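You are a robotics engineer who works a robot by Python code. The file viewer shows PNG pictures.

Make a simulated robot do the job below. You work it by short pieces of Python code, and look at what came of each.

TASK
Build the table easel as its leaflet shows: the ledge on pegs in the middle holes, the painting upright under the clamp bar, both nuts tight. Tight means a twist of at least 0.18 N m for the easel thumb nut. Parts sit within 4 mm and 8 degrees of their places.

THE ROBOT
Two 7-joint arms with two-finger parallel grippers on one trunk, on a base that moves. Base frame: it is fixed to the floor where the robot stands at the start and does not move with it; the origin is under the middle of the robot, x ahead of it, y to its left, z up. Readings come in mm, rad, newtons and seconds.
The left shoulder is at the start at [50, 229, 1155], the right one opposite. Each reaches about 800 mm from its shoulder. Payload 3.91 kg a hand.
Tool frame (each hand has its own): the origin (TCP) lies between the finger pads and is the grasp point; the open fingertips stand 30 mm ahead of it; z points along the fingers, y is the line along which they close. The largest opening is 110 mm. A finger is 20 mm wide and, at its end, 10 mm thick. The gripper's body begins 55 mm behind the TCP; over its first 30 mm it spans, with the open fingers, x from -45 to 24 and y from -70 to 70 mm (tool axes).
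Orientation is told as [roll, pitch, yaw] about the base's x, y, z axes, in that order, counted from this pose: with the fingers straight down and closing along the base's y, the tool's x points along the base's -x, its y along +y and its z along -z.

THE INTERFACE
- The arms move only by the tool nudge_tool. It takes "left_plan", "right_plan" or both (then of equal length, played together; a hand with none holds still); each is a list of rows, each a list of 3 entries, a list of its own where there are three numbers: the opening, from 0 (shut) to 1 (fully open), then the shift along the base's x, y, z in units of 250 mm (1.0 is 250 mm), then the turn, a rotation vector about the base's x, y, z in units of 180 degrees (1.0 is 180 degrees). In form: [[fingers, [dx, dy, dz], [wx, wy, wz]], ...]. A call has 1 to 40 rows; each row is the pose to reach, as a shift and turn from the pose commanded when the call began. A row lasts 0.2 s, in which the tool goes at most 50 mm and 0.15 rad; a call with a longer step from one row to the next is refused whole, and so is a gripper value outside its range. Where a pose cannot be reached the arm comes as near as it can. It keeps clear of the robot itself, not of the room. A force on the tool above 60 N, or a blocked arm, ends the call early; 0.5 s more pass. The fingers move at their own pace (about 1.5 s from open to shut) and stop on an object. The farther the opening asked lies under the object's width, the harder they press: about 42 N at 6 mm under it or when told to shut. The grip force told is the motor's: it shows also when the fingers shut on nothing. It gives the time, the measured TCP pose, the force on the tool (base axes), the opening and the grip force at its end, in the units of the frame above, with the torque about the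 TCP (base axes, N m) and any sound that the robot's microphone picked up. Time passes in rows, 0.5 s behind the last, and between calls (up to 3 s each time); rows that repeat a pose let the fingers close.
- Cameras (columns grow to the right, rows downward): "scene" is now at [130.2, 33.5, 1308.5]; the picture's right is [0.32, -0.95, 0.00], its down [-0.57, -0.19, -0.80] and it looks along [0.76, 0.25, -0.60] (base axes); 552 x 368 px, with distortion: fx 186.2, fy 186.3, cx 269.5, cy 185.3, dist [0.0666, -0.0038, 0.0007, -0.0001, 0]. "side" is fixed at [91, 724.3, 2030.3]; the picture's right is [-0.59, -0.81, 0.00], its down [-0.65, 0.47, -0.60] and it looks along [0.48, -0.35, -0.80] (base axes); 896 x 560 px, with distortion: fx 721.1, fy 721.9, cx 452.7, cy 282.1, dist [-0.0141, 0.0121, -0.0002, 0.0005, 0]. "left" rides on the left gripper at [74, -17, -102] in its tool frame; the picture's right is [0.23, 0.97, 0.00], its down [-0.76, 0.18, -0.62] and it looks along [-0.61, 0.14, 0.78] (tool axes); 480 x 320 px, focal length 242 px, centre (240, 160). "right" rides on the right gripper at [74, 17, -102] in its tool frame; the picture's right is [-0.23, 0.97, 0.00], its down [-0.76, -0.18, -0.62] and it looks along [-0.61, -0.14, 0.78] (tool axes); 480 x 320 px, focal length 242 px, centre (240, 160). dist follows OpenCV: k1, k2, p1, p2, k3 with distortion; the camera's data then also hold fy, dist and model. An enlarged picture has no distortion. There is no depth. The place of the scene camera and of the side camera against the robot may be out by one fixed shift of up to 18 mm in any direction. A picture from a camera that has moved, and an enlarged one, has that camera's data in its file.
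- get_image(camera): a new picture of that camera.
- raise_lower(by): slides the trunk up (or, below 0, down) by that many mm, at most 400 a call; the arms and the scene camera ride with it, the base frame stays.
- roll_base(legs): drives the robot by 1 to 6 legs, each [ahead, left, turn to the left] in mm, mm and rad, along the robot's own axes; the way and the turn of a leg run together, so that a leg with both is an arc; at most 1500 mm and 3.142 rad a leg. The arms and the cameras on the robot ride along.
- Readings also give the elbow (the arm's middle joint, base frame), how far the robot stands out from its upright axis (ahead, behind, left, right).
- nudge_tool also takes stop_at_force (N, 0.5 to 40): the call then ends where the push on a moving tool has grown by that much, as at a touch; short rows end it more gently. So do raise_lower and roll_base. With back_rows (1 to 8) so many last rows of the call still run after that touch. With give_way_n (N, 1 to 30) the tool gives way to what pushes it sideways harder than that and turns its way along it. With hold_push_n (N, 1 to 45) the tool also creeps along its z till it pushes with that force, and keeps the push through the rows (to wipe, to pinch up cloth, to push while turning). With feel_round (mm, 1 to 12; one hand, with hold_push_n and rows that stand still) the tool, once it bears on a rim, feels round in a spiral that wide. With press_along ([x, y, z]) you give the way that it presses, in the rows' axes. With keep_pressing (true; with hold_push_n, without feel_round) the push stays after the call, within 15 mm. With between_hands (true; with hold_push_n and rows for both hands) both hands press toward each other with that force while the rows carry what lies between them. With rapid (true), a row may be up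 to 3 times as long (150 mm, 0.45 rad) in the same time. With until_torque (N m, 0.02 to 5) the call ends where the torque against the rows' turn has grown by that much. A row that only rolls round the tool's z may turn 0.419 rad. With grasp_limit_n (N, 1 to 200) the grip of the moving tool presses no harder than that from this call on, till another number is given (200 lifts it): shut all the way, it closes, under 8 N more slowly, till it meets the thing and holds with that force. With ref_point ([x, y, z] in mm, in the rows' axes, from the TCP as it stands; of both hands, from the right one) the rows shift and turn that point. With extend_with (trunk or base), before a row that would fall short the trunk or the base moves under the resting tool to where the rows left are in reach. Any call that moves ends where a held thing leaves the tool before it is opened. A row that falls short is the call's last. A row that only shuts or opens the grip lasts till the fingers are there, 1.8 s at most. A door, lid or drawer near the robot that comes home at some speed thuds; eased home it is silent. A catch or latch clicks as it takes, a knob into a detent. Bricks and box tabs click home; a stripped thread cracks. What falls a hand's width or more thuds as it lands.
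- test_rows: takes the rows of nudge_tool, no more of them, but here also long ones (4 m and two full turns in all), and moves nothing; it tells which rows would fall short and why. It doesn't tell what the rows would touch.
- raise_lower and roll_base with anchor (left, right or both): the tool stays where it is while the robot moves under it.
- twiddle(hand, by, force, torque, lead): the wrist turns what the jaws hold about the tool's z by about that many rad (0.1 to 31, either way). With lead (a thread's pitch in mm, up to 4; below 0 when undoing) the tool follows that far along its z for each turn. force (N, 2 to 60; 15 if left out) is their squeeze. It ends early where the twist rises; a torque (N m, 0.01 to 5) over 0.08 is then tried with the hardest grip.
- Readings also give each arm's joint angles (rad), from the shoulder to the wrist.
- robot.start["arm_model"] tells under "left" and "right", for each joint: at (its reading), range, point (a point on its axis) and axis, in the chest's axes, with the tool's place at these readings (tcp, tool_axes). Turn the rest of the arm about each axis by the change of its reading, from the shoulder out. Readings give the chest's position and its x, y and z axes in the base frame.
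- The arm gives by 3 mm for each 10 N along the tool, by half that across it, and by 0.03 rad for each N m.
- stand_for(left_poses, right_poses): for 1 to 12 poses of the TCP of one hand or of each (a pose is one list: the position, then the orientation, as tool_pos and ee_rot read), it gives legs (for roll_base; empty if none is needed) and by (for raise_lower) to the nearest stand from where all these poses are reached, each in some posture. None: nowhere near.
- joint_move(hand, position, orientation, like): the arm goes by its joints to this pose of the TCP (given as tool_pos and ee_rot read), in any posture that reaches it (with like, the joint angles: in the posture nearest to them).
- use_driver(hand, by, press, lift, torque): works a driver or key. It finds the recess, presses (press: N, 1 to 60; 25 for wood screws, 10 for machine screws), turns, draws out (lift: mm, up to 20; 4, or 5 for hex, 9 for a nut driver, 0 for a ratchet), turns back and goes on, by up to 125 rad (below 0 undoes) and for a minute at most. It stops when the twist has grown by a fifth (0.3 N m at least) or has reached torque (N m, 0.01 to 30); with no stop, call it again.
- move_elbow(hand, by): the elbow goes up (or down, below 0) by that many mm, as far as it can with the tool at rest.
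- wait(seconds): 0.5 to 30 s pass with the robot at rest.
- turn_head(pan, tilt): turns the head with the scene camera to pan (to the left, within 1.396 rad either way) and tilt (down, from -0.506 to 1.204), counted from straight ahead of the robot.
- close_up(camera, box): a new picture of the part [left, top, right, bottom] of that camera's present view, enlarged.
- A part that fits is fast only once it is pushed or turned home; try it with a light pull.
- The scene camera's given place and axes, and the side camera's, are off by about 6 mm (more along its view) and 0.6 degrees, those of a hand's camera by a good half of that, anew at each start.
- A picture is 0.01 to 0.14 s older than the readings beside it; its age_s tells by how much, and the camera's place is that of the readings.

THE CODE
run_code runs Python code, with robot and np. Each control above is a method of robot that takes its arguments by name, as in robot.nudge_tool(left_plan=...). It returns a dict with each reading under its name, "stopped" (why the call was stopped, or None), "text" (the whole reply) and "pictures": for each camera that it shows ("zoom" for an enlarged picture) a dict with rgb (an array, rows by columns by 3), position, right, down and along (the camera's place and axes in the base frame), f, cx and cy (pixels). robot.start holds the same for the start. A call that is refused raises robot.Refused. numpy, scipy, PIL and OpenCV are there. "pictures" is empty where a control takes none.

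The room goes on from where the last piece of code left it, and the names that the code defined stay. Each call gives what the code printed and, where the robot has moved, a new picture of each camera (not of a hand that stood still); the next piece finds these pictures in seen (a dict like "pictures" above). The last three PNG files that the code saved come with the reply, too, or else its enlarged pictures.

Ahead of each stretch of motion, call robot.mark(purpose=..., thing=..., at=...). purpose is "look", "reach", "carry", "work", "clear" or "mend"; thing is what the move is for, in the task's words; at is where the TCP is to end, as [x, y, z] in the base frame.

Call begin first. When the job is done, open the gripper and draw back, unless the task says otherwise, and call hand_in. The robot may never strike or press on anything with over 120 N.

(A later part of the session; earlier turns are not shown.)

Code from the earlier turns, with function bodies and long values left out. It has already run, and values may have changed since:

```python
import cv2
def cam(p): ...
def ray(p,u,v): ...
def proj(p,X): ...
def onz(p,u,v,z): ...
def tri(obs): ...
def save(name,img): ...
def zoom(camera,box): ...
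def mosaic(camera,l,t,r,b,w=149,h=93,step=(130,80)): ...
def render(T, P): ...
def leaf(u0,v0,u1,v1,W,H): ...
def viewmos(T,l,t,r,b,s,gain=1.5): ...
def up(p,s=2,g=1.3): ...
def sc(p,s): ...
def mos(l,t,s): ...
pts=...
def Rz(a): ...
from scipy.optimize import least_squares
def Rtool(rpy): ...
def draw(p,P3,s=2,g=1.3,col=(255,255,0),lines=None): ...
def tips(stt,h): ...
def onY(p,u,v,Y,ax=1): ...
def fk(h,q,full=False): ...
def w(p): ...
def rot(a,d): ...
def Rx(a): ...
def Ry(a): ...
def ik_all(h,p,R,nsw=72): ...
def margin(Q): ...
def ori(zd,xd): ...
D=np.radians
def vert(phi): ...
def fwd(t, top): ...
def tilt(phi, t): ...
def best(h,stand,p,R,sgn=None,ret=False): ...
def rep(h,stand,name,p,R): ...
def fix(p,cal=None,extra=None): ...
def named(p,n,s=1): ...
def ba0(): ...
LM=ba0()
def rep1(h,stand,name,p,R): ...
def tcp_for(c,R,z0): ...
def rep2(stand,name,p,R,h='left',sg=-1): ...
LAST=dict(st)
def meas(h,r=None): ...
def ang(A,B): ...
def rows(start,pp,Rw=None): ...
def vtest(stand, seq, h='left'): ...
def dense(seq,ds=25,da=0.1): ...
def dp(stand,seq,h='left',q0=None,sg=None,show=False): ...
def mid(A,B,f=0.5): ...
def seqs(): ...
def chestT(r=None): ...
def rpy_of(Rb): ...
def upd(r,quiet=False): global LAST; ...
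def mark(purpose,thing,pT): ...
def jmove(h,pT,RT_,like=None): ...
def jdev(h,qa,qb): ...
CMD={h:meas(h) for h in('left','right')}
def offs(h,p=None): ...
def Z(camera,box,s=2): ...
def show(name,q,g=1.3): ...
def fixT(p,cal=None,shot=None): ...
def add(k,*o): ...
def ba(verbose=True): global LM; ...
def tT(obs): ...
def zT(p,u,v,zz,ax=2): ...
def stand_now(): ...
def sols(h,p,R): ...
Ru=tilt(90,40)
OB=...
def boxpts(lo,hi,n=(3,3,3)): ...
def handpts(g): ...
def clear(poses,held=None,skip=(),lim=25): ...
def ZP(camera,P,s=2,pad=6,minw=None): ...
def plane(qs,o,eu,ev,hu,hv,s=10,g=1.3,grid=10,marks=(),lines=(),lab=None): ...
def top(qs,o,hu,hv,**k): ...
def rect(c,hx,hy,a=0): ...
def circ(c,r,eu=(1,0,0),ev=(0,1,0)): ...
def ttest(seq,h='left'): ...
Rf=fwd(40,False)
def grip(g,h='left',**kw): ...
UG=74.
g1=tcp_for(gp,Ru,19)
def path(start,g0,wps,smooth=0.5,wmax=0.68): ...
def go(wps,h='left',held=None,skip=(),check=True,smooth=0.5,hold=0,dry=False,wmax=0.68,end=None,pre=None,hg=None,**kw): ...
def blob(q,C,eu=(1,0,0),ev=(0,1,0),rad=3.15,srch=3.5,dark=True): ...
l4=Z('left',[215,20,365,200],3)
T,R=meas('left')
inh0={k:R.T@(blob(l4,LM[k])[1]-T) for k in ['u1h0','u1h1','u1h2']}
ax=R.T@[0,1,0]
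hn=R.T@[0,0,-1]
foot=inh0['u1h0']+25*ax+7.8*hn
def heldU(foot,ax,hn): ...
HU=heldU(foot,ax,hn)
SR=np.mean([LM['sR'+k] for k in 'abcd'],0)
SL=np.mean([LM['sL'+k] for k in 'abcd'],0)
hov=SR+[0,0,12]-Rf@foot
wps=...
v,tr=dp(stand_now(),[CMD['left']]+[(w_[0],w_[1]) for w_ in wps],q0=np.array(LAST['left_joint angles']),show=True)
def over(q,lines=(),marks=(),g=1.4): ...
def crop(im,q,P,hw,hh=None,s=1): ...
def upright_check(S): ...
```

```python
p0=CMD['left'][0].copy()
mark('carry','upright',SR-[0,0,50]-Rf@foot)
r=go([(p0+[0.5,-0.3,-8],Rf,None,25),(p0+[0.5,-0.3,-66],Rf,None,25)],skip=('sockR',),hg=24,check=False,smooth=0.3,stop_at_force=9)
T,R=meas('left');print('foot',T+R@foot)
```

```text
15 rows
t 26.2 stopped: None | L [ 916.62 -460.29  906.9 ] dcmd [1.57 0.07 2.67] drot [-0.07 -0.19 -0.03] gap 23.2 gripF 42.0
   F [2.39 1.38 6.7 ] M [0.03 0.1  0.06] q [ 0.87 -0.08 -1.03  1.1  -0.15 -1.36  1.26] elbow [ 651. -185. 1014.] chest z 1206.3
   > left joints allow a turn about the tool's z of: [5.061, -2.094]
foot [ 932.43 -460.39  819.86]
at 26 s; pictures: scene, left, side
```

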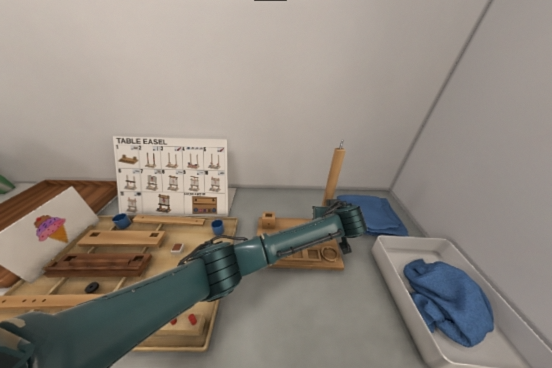

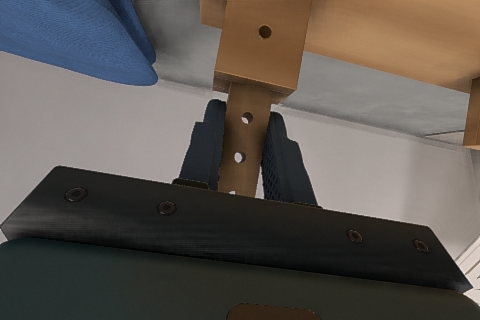

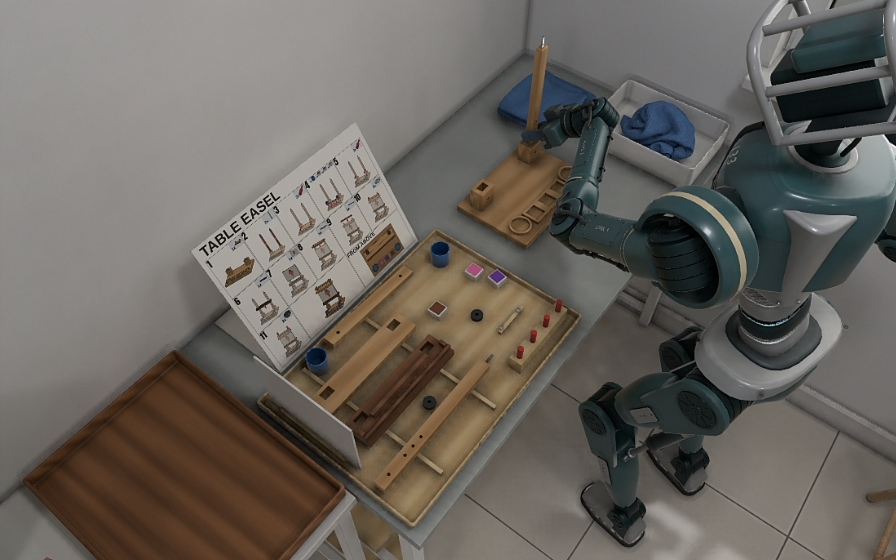

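```python
l5=Z('left',[205,0,325,130],3)
T,R=meas('left');wv=np.cross(ax,hn)
for k in('u1h1','u1h2'):
    v=inh0[k];uv,P,rr,e=blob(l5,T+R@v,R@ax,R@wv,srch=2);print(k,'slip',R.T@(P-T)-v,round(rr,2),round(e,3),P)
uv,P,rr,e=blob(l5,LM['sockRh'],(0,1,0),(0,0,1));print('socket hole',P,LM['sockRh'],rr,e)
hz=Z('left',[225,5,305,58],3)
a=ZP('side',[SR,SL,[800,-300,826]],2)
def baselines(d=np.zeros(3),a_=0):
    c0=(SL+SR)/2;f=lambda L:[Rz(D(a_))@(np.array(p)-c0)+c0+d for p in L]
    return [f(rect(SL,7.9,12.2)),f([LM[k] for k in('pk1a','pk1b','pk1c','pk1d','pk1a')]),f(circ(LM['ringL'],20.5)),f(circ(LM['sockRh'],3.15,(0,1,0),(0,0,1))),f(circ(LM['sockLh'],3.15,(0,1,0),(0,0,1)))]
save('a.png',over(a,baselines()));show('b.png',hz,1.6)
```

```text
u1h1 slip [0.09 0.13 0.08] 3.06 0.072 [ 924.23 -460.25  888.72]
u1h2 slip [-1.54  1.99 -1.29] 2.15 0.0 [ 924.06 -458.32  912.95]
socket hole [ 912.85 -460.88  846.21] [ 912.85 -459.71  845.78] 3.291725342459041 0.02053660100006316
at 26 s; pictures: a.png, b.png
```

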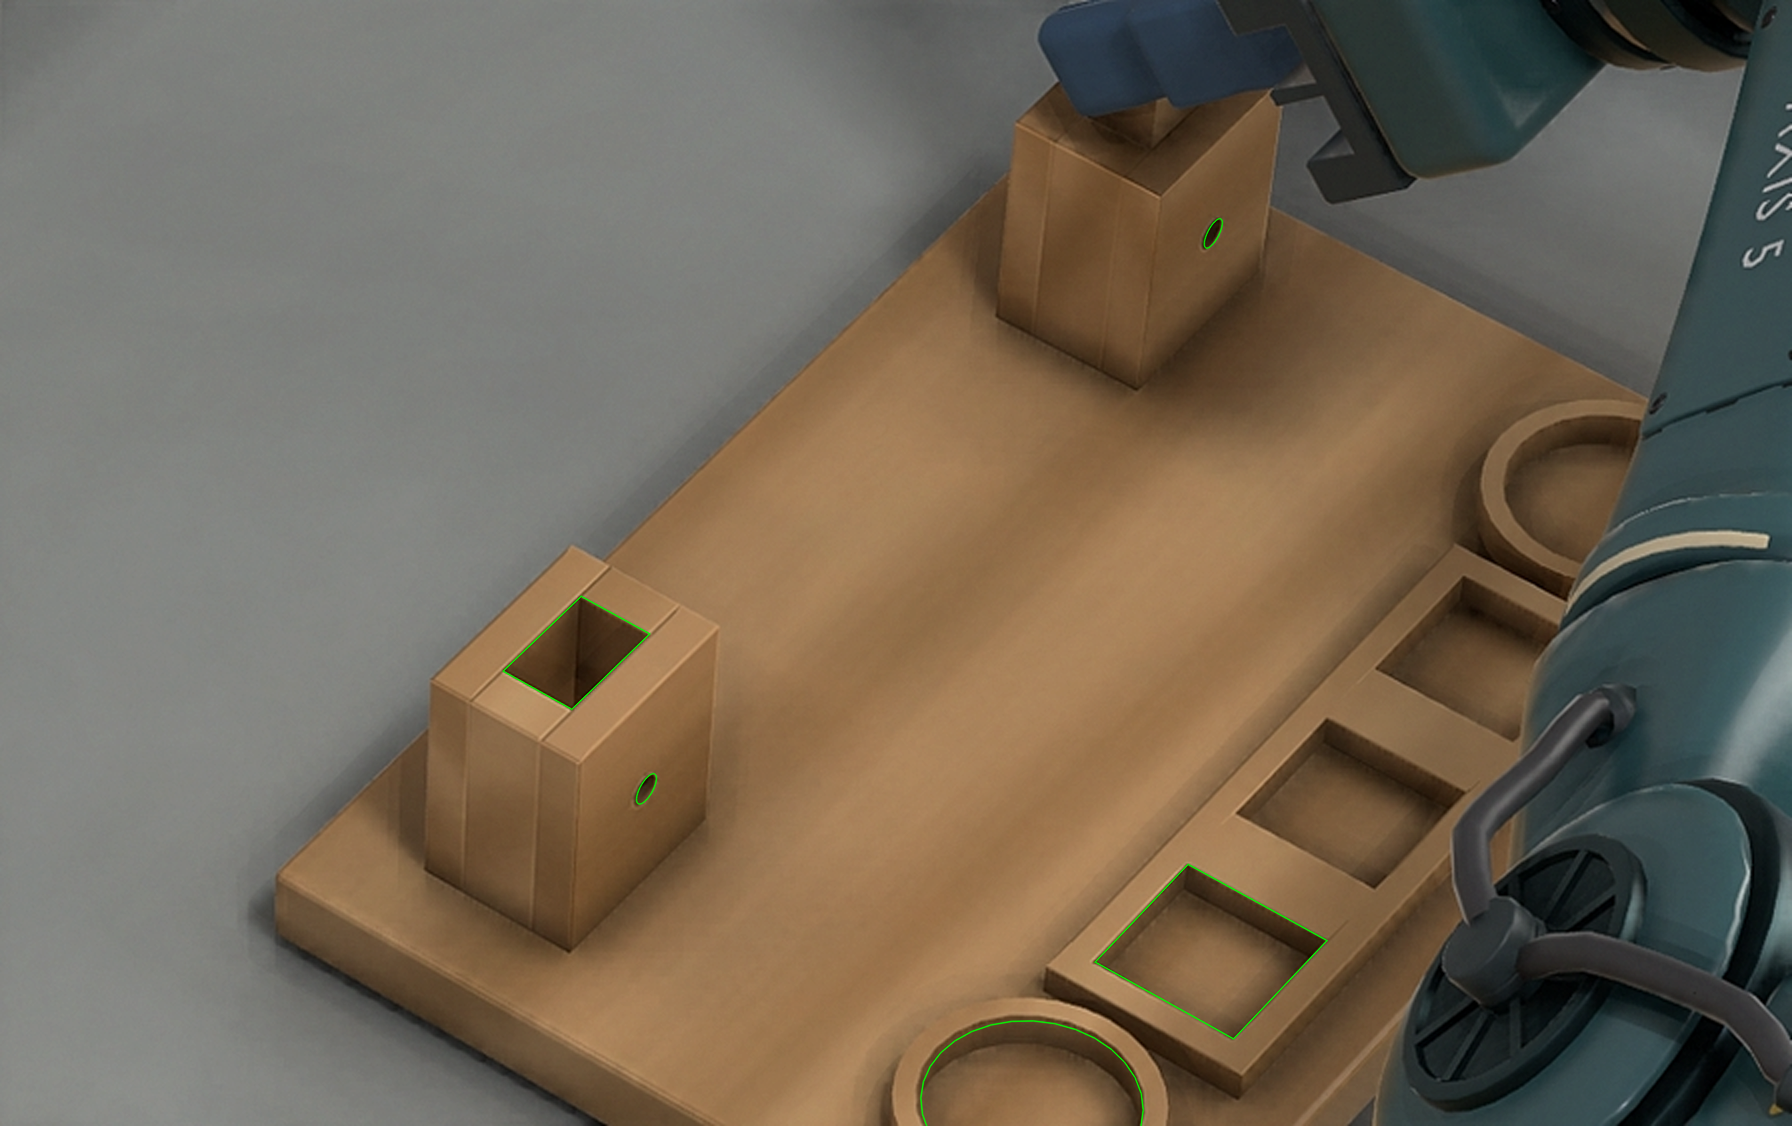

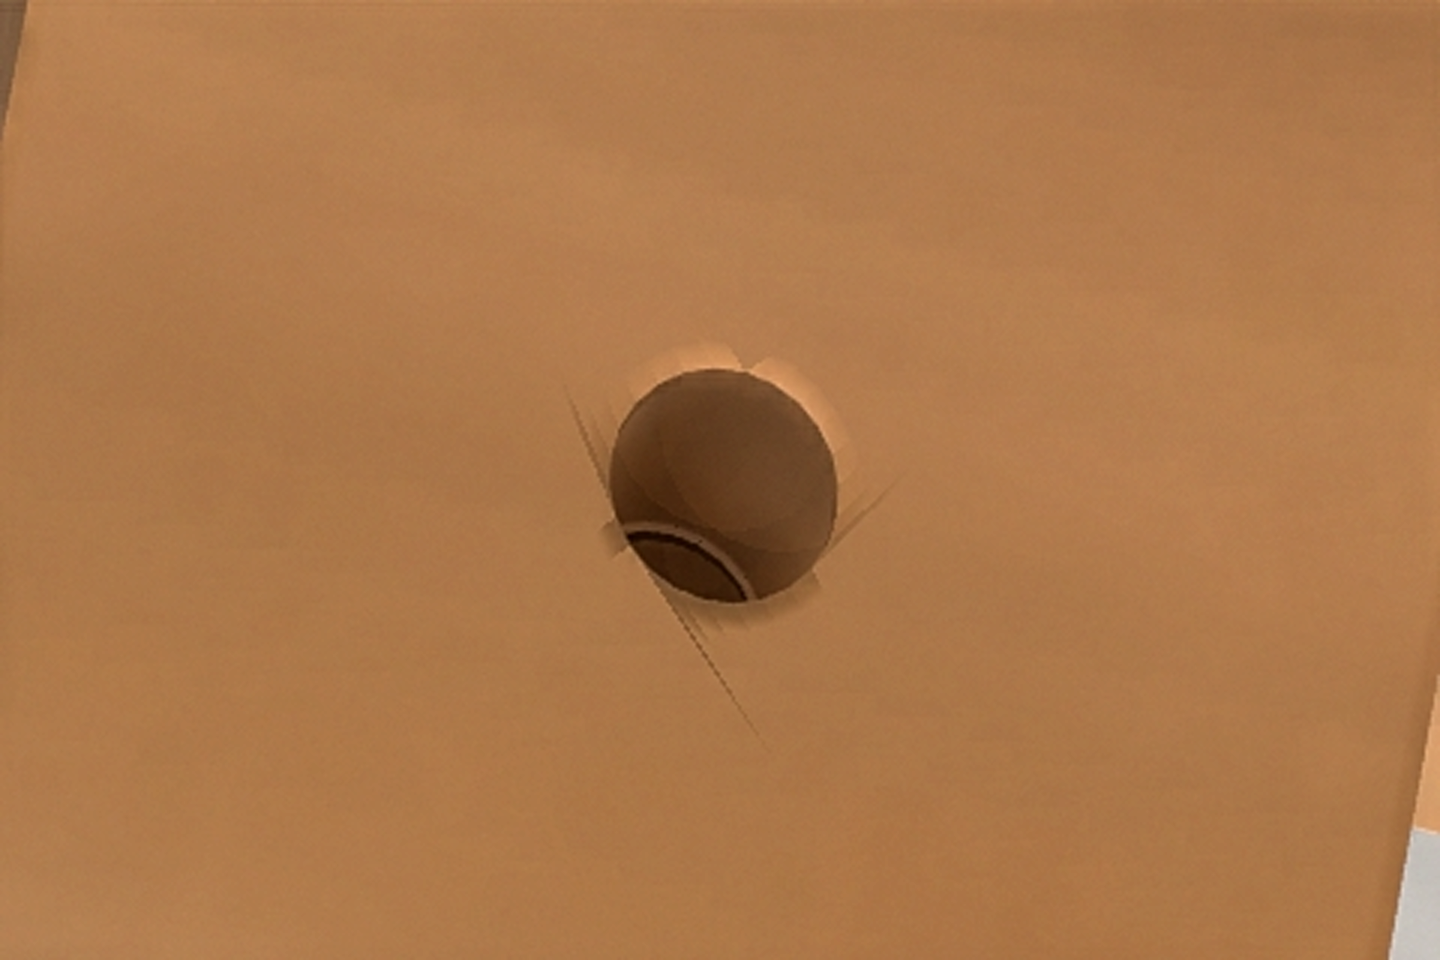

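```python
OB['upR']=([922,-472,820],[938,-448,1152])
p0=CMD['left'][0].copy()
mark('clear','upright',p0+[-45,0,20])
gp2=np.array([LM['u2h1'][0],LM['u2h0'][1]+25-UG,LM['u2h0'][2]-7.8]);g2=tcp_for(gp2,Ru,19)
wps=[(p0+[-45,0,18],Rf,38,110),([850,-330,960],mid(Ru,Rf,0.92),38,230),([840,-100,970],mid(Ru,Rf,0.66),38,240),([770,120,950],mid(Ru,Rf,0.28),38,240),(g2+[0,-5,60],Ru,36,220),(g2+[0,0,30],Ru,36,100),(g2,Ru,36,55)]
pp=go(wps,pre=38,hold=1,end=0,dry=True)
```

```text
near: {'sockR': (8.7, 0, (10, 19, 30)), 'upR': (6.6, 0, (-10, 19, 13)), 'u2': (5.1, 24, (-10, -18, 30)), 'tray': (-4.9, 27, (-10, 18, 30)), 'table': (10.1, 27, (-10, 18, 30))}
31 rows
at 26 s; pictures: scene, side
```

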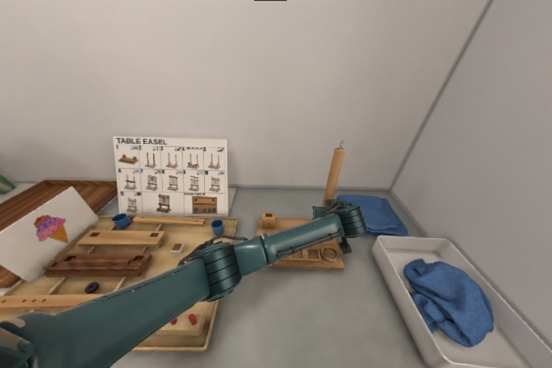

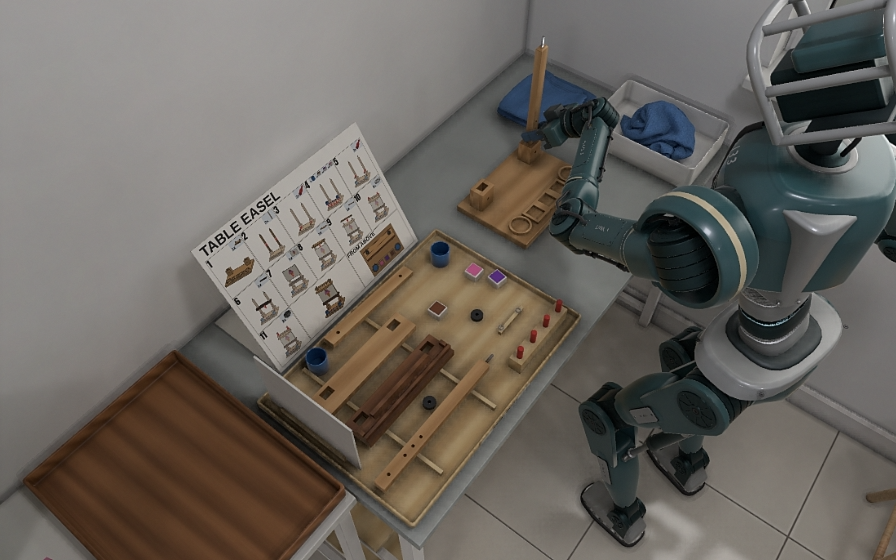

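```python
mark('clear','upright',p0+[-50,0,20])
r=go([(p0+[-50,0,20],Rf,38,120)],pre=38,check=False,smooth=0.3)
mark('reach','upright',g2)
wps=[([850,-330,960],mid(Ru,Rf,0.92),38,230),([840,-100,970],mid(Ru,Rf,0.66),38,240),([770,120,950],mid(Ru,Rf,0.28),38,240),(g2+[0,-5,60],Ru,38,220),(g2+[0,0,30],Ru,38,90),(g2,Ru,38,50)]
r=go(wps,hold=1,end=0)
```

```text
near: {'sockR': (9.7, 0, (10, 19, 30)), 'upR': (6.6, 0, (-10, 19, 13))}
5 rows
t 28.7 stopped: None | L [ 864.82 -459.44  922.5 ] dcmd [-0.23  0.92 -1.73] drot [-0.04 -0.31  0.01] gap 38.2 gripF 0.2
   F [ 0.18  0.26 -0.3 ] M [0.03 0.   0.  ] q [ 0.79 -0.06 -1.05  1.33 -0.19 -1.54  1.26] elbow [ 640. -173.  994.] chest z 1206.1
   > left joints allow a turn about the tool's z of: [5.236, -2.094]
near: {'u2': (6.1, 22, (-10, -19, 30)), 'tray': (-4.9, 25, (-10, 19, 30)), 'table': (10.1, 25, (-10, 19, 30))}
28 rows
t 34.7 stopped: None | L [673.27 287.83 840.4 ] dcmd [-0.61  0.46  0.9 ] drot [ 0.05  0.13 -0.07] gap 23.4 gripF 42.0
   F [ 0.69 -0.83  0.1 ] M [0.03 0.   0.01] q [ 0.04  1.75 -1.05  1.82  0.77 -1.04 -0.56] elbow [ 527.  218. 1242.] chest z 1205.8
   > left joints allow a turn about the tool's z of: [2.443, -3.665]
at 35 s; pictures: scene, left, side
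```

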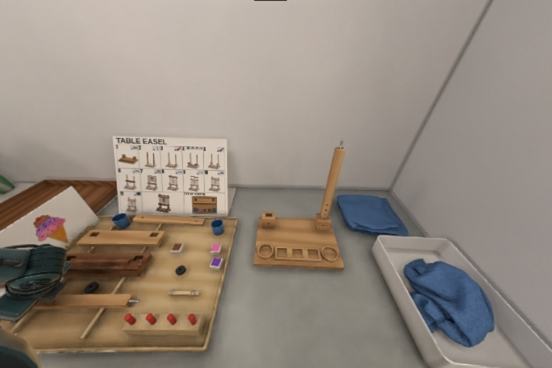

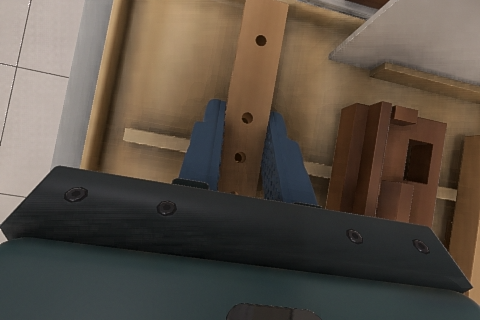

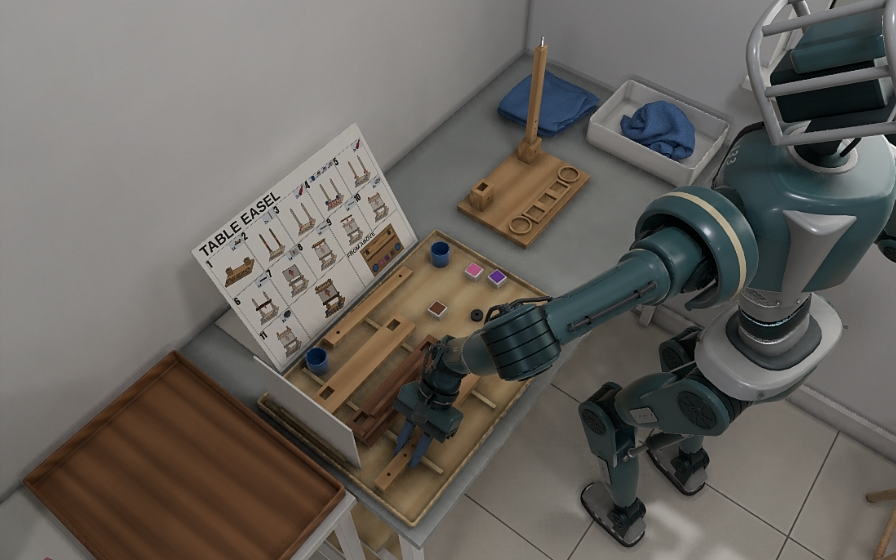

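```python
l6=Z('left',[215,20,365,200],3)
T,R=meas('left');inh_old=inh0;inh0={}
for k in ['u2h0','u2h1','u2h2']:
    uv,P,rr,e=blob(l6,LM[k],srch=2.5);inh0[k]=R.T@(P-T);print(k,P-LM[k],round(rr,2),round(e,3),inh0[k])
ax=R.T@[0,1,0];hn=R.T@[0,0,-1];foot=inh0['u2h0']+25*ax+7.8*hn;HU=heldU(foot,ax,hn);print(foot)
hov=SL+[0,0,10]-Rf@foot
wps=[(g2+[0,0,45],Ru,None,110),([700,255,935],mid(Ru,Rf,0.1),None,200),([800,110,1000],mid(Ru,Rf,0.42),None,220),([880,-80,1015],mid(Ru,Rf,0.8),None,220),(hov+[-3,45,42],Rf,None,200),(hov+[0,0,22],Rf,None,120),(hov,Rf,None,55)]
OB.pop('u2')
mark('carry','upright',SL-[0,0,50]-Rf@foot)
r=go(wps,held=HU,hg=24)
ua=upright_check(SL)
```

```text
u2h0 [-0.74  1.41  0.  ] 3.13 0.02 [42.65 -0.25 45.86]
u2h1 [-0.7   1.14  0.  ] 3.15 0.02 [ 8.84 -0.1  17.45]
u2h2 [-0.7   0.97  0.  ] 3.15 0.035 [-8.07  0.02  3.23]
[56.77 -0.26 67.92]
near: {'tray': (-0.1, 0, (-10, 12, 30)), 'sockL': (10.8, 24, 'held')}
25 rows
t 40.1 stopped: None | L [ 916.44 -270.42  967.8 ] dcmd [ 1.59 -0.7  -0.45] drot [-0.   -0.02 -0.23] gap 23.3 gripF 42.5
   F [-0.61  0.39 -0.1 ] M [ 0.05  0.02 -0.03] q [ 0.7   0.47 -0.82  1.82  0.06 -1.53  1.06] elbow [ 652.   -9. 1000.] chest z 1206.3
   > left joints allow a turn about the tool's z of: [5.236, -2.269]
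u2h0 slip [0.03 0.02 0.03] 3.14 0.029
u2h1 slip [0.13 0.14 0.11] 3.02 0.091
u2h2 slip [2.2  2.24 1.84] 2.77 0.353
foot [ 932.   -270.74  880.66] axis [-0.  0.  1.]
at 40 s; pictures: scene, left, side, a.png
```

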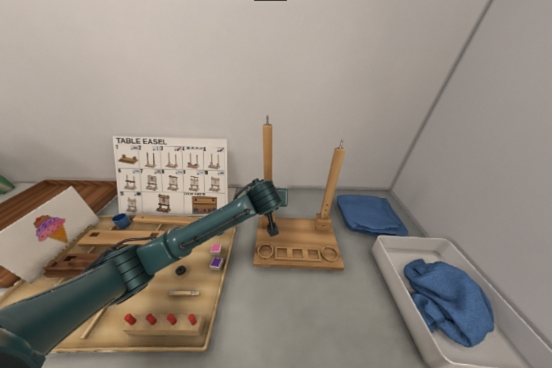

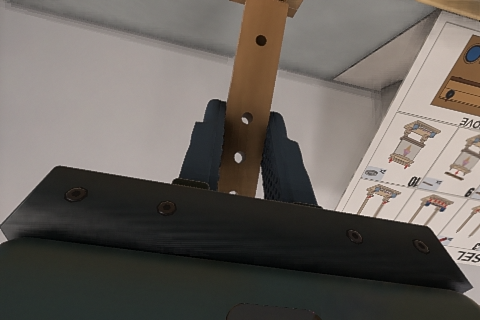

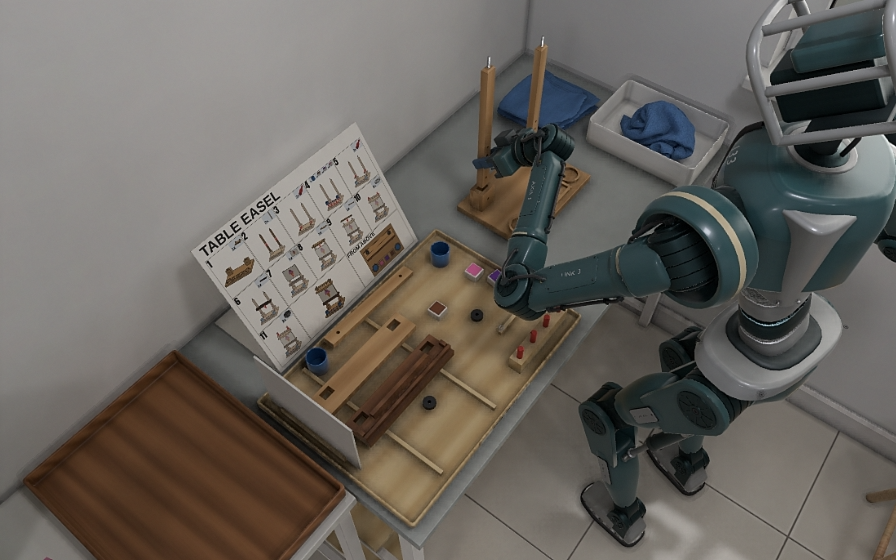

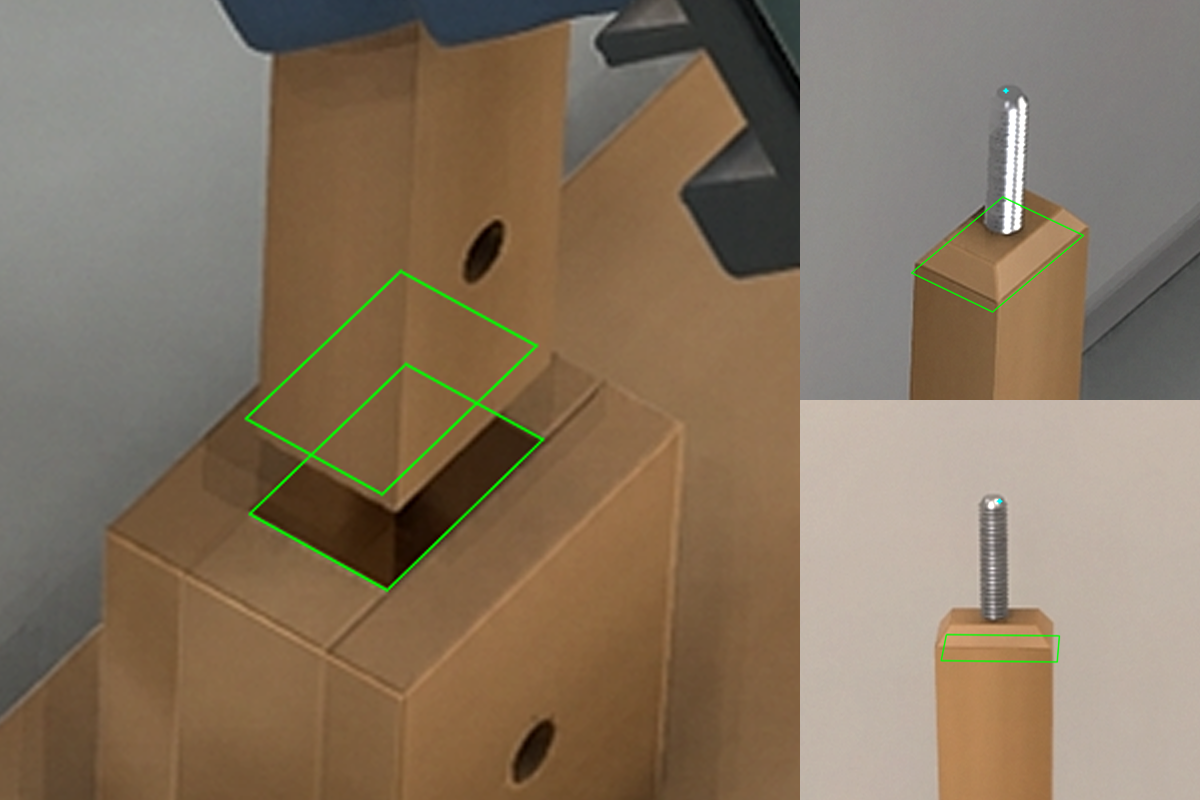

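```python
p0=CMD['left'][0].copy()
r=go([(p0+[0,0.2,-7],Rf,None,25),(p0+[0,0.2,-64],Rf,None,25)],skip=('sockL',),hg=24,check=False,smooth=0.3,stop_at_force=9)
print('foot cmd',CMD['left'][0]+Rf@foot)
hz=Z('left',[215,0,315,70],2);show('b.png',hz,1.6)
```

```text
15 rows
t 43.5 stopped: None | L [ 915.72 -268.95  907.1 ] dcmd [0.88 0.57 2.85] drot [-0.   -0.19 -0.11] gap 23.3 gripF 41.6
   F [-0.81 -0.28  5.6 ] M [0.07 0.1  0.07] q [ 0.62  0.47 -0.87  1.73 -0.02 -1.39  1.13] elbow [635.  -3. 980.] chest z 1205.7
   > left joints allow a turn about the tool's z of: [5.236, -2.269]
foot cmd [ 930.38 -269.79  817.1 ]
at 44 s; pictures: scene, left, side, b.png
```

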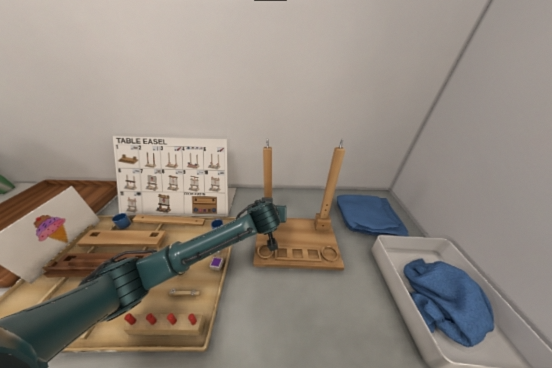

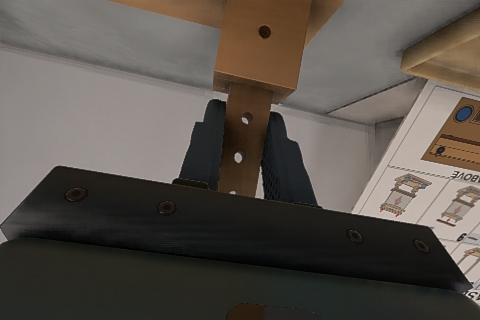

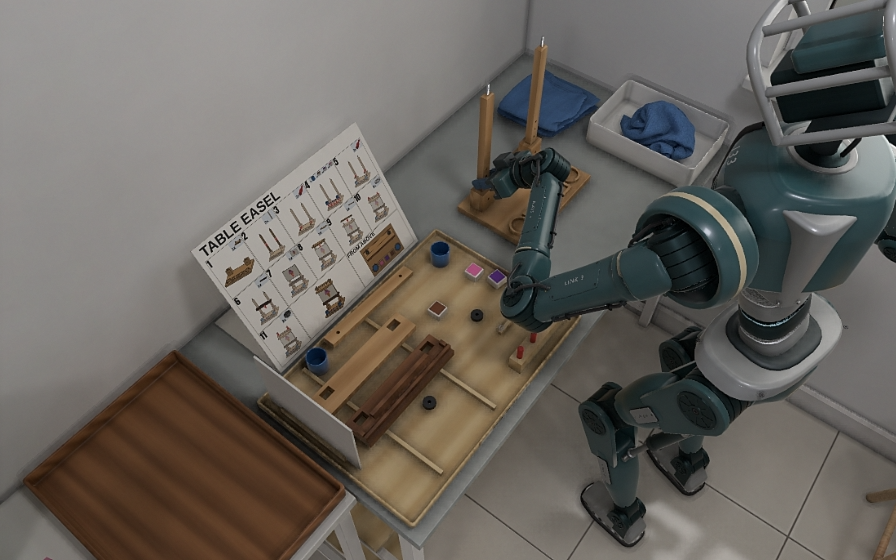

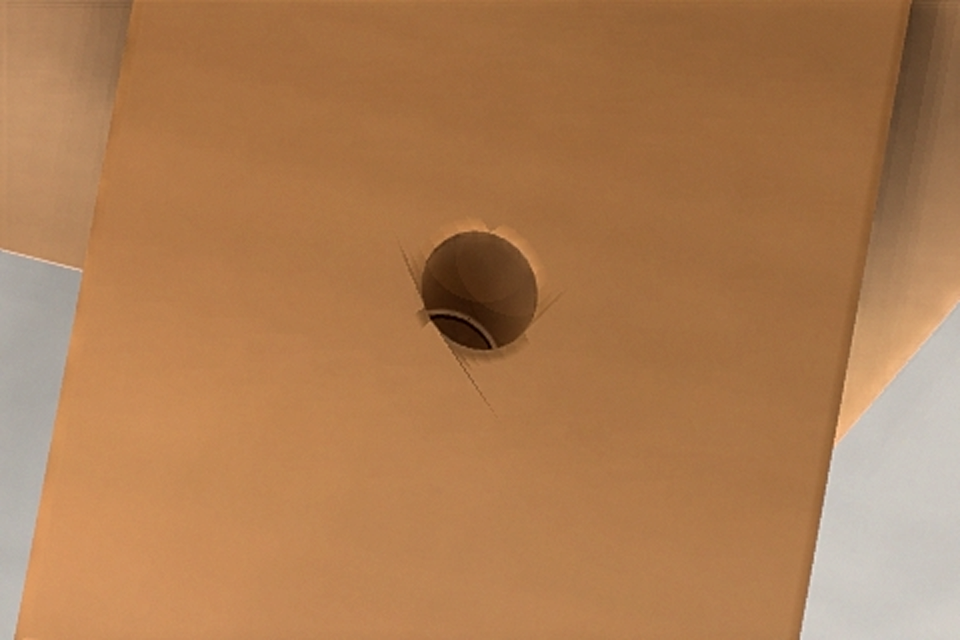

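```python
for k in('peg1','peg2','peg3','peg4','blkFL','blkFR','blkFRb','sockLh','sockRh'): print(k,LM[k])
OB['upL']=([922,-282,820],[938,-258,1152])
for i in range(1,5):
    P=LM['peg%d'%i];OB['peg%d'%i]=([P[0]-6,P[1]-6,838.5],[P[0]+6,P[1]+6,867.5])
p0=CMD['left'][0].copy()
mark('clear','upright',p0+[-50,0,20])
r=go([(p0+[-50,0,20],Rf,38,120)],pre=38,check=False,smooth=0.3)
TP=35;Rp=tilt(0,-TP);Ri=fwd(TP,True)
def peg_tcp(i): P=LM['peg%d'%i];return tcp_for([P[0],P[1],855.2],Rp,20)
g=peg_tcp(4)
wps=[([815,-235,935],tilt(135,-42),28,200),([745,-180,935],tilt(85,-35),28,200),([680,-135,925],tilt(35,-35),28,200),(g+[0,0,42],Rp,28,200),(g,Rp,28,55)]
pp=go(wps,dry=True)
v,tr=dp(stand_now(),[CMD['left']]+[(w_[0],w_[1]) for w_ in wps],q0=np.array(LAST['left_joint angles']),show=True);print(v)
```

```text
peg1 [627.96  19.73 867.53]
peg2 [628.16 -25.29 867.51]
peg3 [628.32 -70.32 867.53]
peg4 [ 628.34 -115.37  867.48]
blkFL [614.36  33.78 838.2 ]
blkFR [ 614.32 -129.29  838.2 ]
blkFRb [ 614.93 -129.78  804.74]
sockLh [ 913.05 -269.99  845.78]
sockRh [ 912.85 -459.71  845.78]
near: {'sockL': (9.8, 0, (10, 19, 30)), 'upL': (6.5, 0, (-10, -19, 13))}
5 rows
t 45.6 stopped: None | L [ 864.78 -269.82  924.9 ] dcmd [-0.07 -0.3   0.65] drot [ 0.07 -0.08 -0.2 ] gap 38.4 gripF 0.1
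   F [0.87 0.47 0.1 ] M [ 0.    0.01 -0.03] q [ 0.55  0.48 -0.88  1.93 -0.07 -1.54  1.15] elbow [620.   5. 972.] chest z 1205.6
   > left joints allow a turn about the tool's z of: [5.411, -2.094]
near: {'peg4': (8.0, 29, (-10, -14, 13)), 'pegblock': (3.3, 29, (10, 14, 30)), 'peg3': (9.4, 29, (0, -30, 5))}
30 rows
[ 865. -270.  924.] [ 0.4  0.4 -0.7  1.9 -0.2 -1.5  1. ] [593. -15. 947.] 0.48
[ 840. -252.  930.] [ 1.1  0.9 -1.6  2.1  0.4 -1.2  1.3] [ 677.   92. 1115.] 0.42
[ 815. -235.  935.] [ 1.2  1.1 -1.6  2.1  0.7 -0.8  0.9] [ 649.  138. 1143.] 0.37
[ 784. -211.  935.] [ 1.2  1.2 -1.6  2.1  1.2 -0.6  0.1] [ 623.  166. 1162.] 0.37
[ 753. -186.  935.] [ 1.3  1.3 -1.7  2.1  1.7 -0.8 -0.6] [ 610.  177. 1174.] 0.41
[ 723. -165.  932.] [ 1.3  1.3 -1.7  2.   1.9 -0.9 -1.1] [ 609.  178. 1177.] 0.47
[ 694. -145.  927.] [ 1.3  1.3 -1.7  2.   2.  -1.2 -1.5] [ 614.  174. 1174.] 0.50
[ 669. -129.  922.] [ 1.3  1.2 -1.6  2.   1.9 -1.4 -1.8] [ 624.  165. 1166.] 0.49
[ 646. -118.  915.] [ 1.2  1.2 -1.6  2.1  1.8 -1.5 -1.9] [ 635.  154. 1154.] 0.46
[ 640. -115.  872.] [ 1.1  1.1 -1.6  2.   1.7 -1.5 -2. ] [ 638.  144. 1130.] 0.52
0.3628708053549544
at 46 s; pictures: scene, left, side
```

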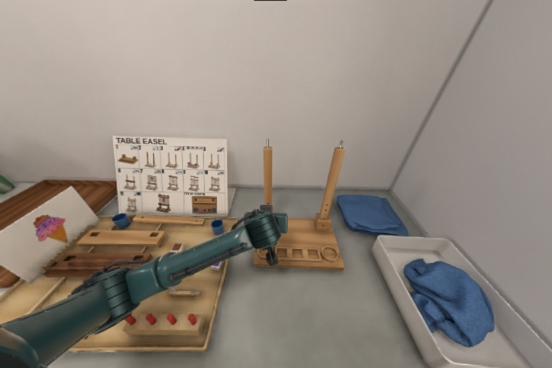

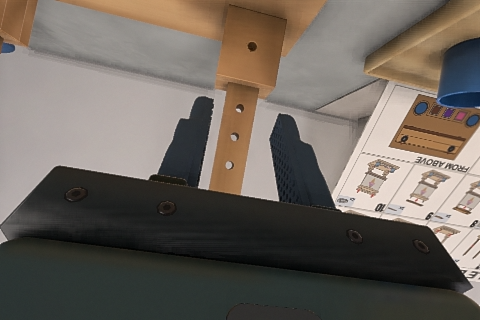

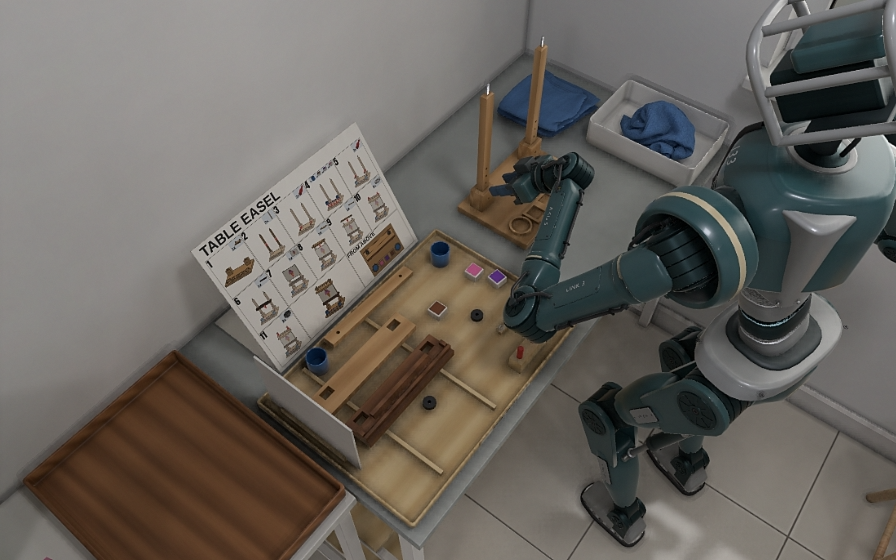

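```python
def posebest(h='left',wr=0.3):
    pm,Rm=meas(h);pc,Rc_=CMD[h]
    return pc+(pm-pc)*wr, mid(Rc_,Rm,0.6)
_Z=Z
def Z(camera,box,s=2):
    q=_Z(camera,box,s)
    if camera=='left': q['tool']=posebest()
    return q
l7=Z('left',[200,0,300,180],3)
for k,zz in (('sockLh',None),):
    uv,P,rr,e=blob(l7,LM[k],(0,1,0),(0,0,1),rad=3.3);print(k,P-LM[k],rr,e);add(k,(l7,*uv))
mark('reach','peg',g)
r=go(wps,check=False)
def pegview(i):
    P=LM['peg%d'%i];q=ZP('left',[P+[0,0,5],P-[0,0,35]],2,pad=25)
    save('a.png',over(q,[circ(P-[0,0,0.8],6),circ([P[0],P[1],838.3],6)],[P]));return q
pq=pegview(4)
```

```text
sockLh [0.   0.07 0.11] 3.350924527714953 0.039932534677964204
near: {'peg4': (8.0, 29, (-10, -14, 13)), 'pegblock': (3.3, 29, (10, 14, 30)), 'peg3': (9.4, 29, (0, -30, 5))}
30 rows
t 52.0 stopped: None | L [ 639.83 -116.62  870.8 ] dcmd [ 0.01 -1.26 -0.78] drot [-0.05  0.12  0.07] gap 28.1 gripF 0.1
   F [-0.52  0.36  0.4 ] M [ 0.02  0.   -0.02] q [ 0.64  1.06 -1.07  1.99  1.6  -1.7  -2.01] elbow [ 612.  146. 1077.] chest z 1207.7
   > left joints allow a turn about the tool's z of: [0.873, -4.887]
at 52 s; pictures: scene, left, side, a.png
```

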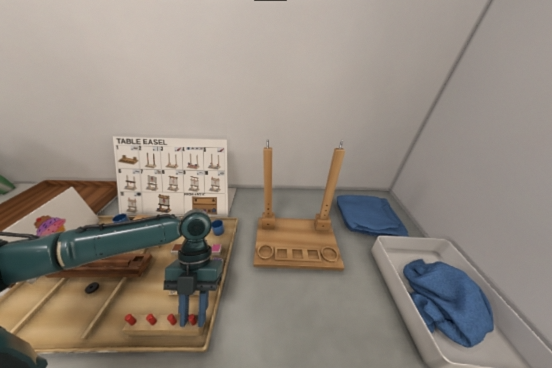

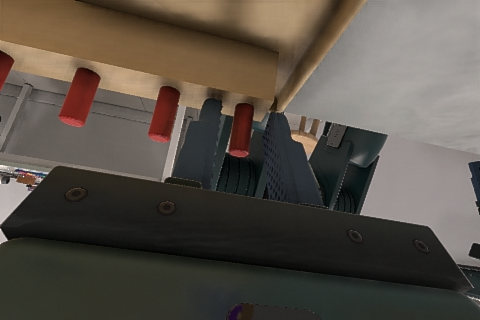

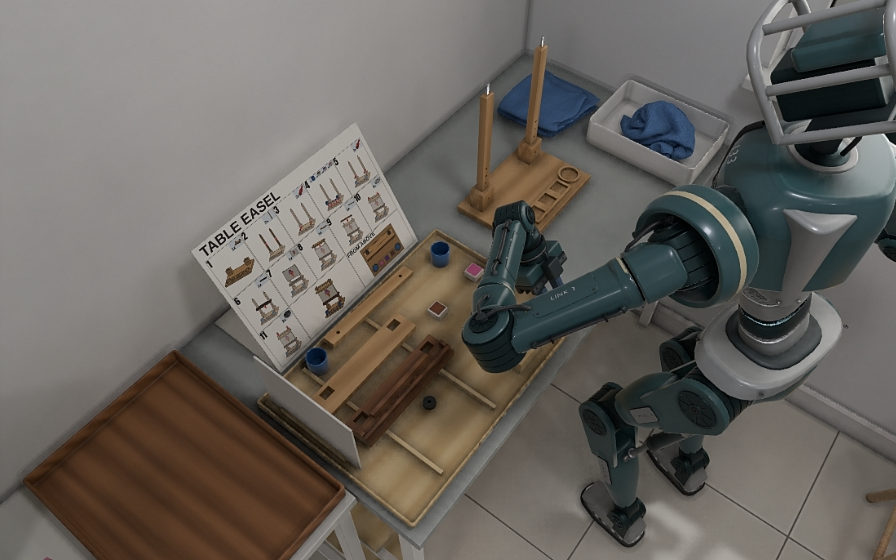

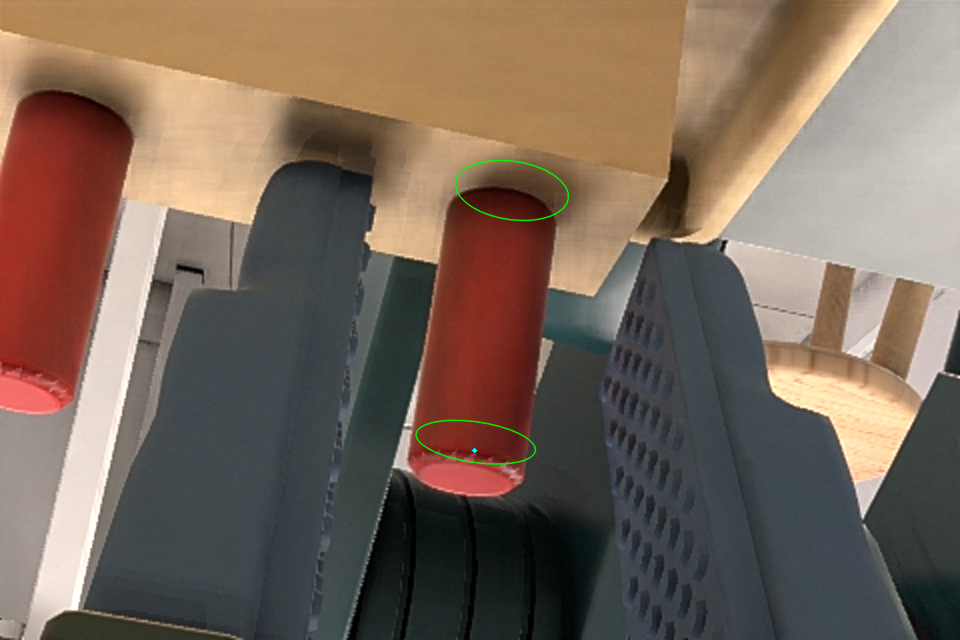

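```python
l8=Z('left',[40,40,290,170],3);show('a.png',l8,1.4)
sq=ZP('scene',[LM['peg4']+[0,0,-15],LM['peg3']],2)
T,R=posebest()
save('b.png',over(sq,[circ(LM['peg3']-[0,0,.8],6)],[T+R@np.array([x,y,30]) for x in(-10,10) for y in(-14.4,14.4)]+[LM['blkFR'],LM['peg4']]))
print(offs('left')[0])
```

```text
[  74.24  -18.61 -102.49]
at 52 s; pictures: a.png, b.png
```

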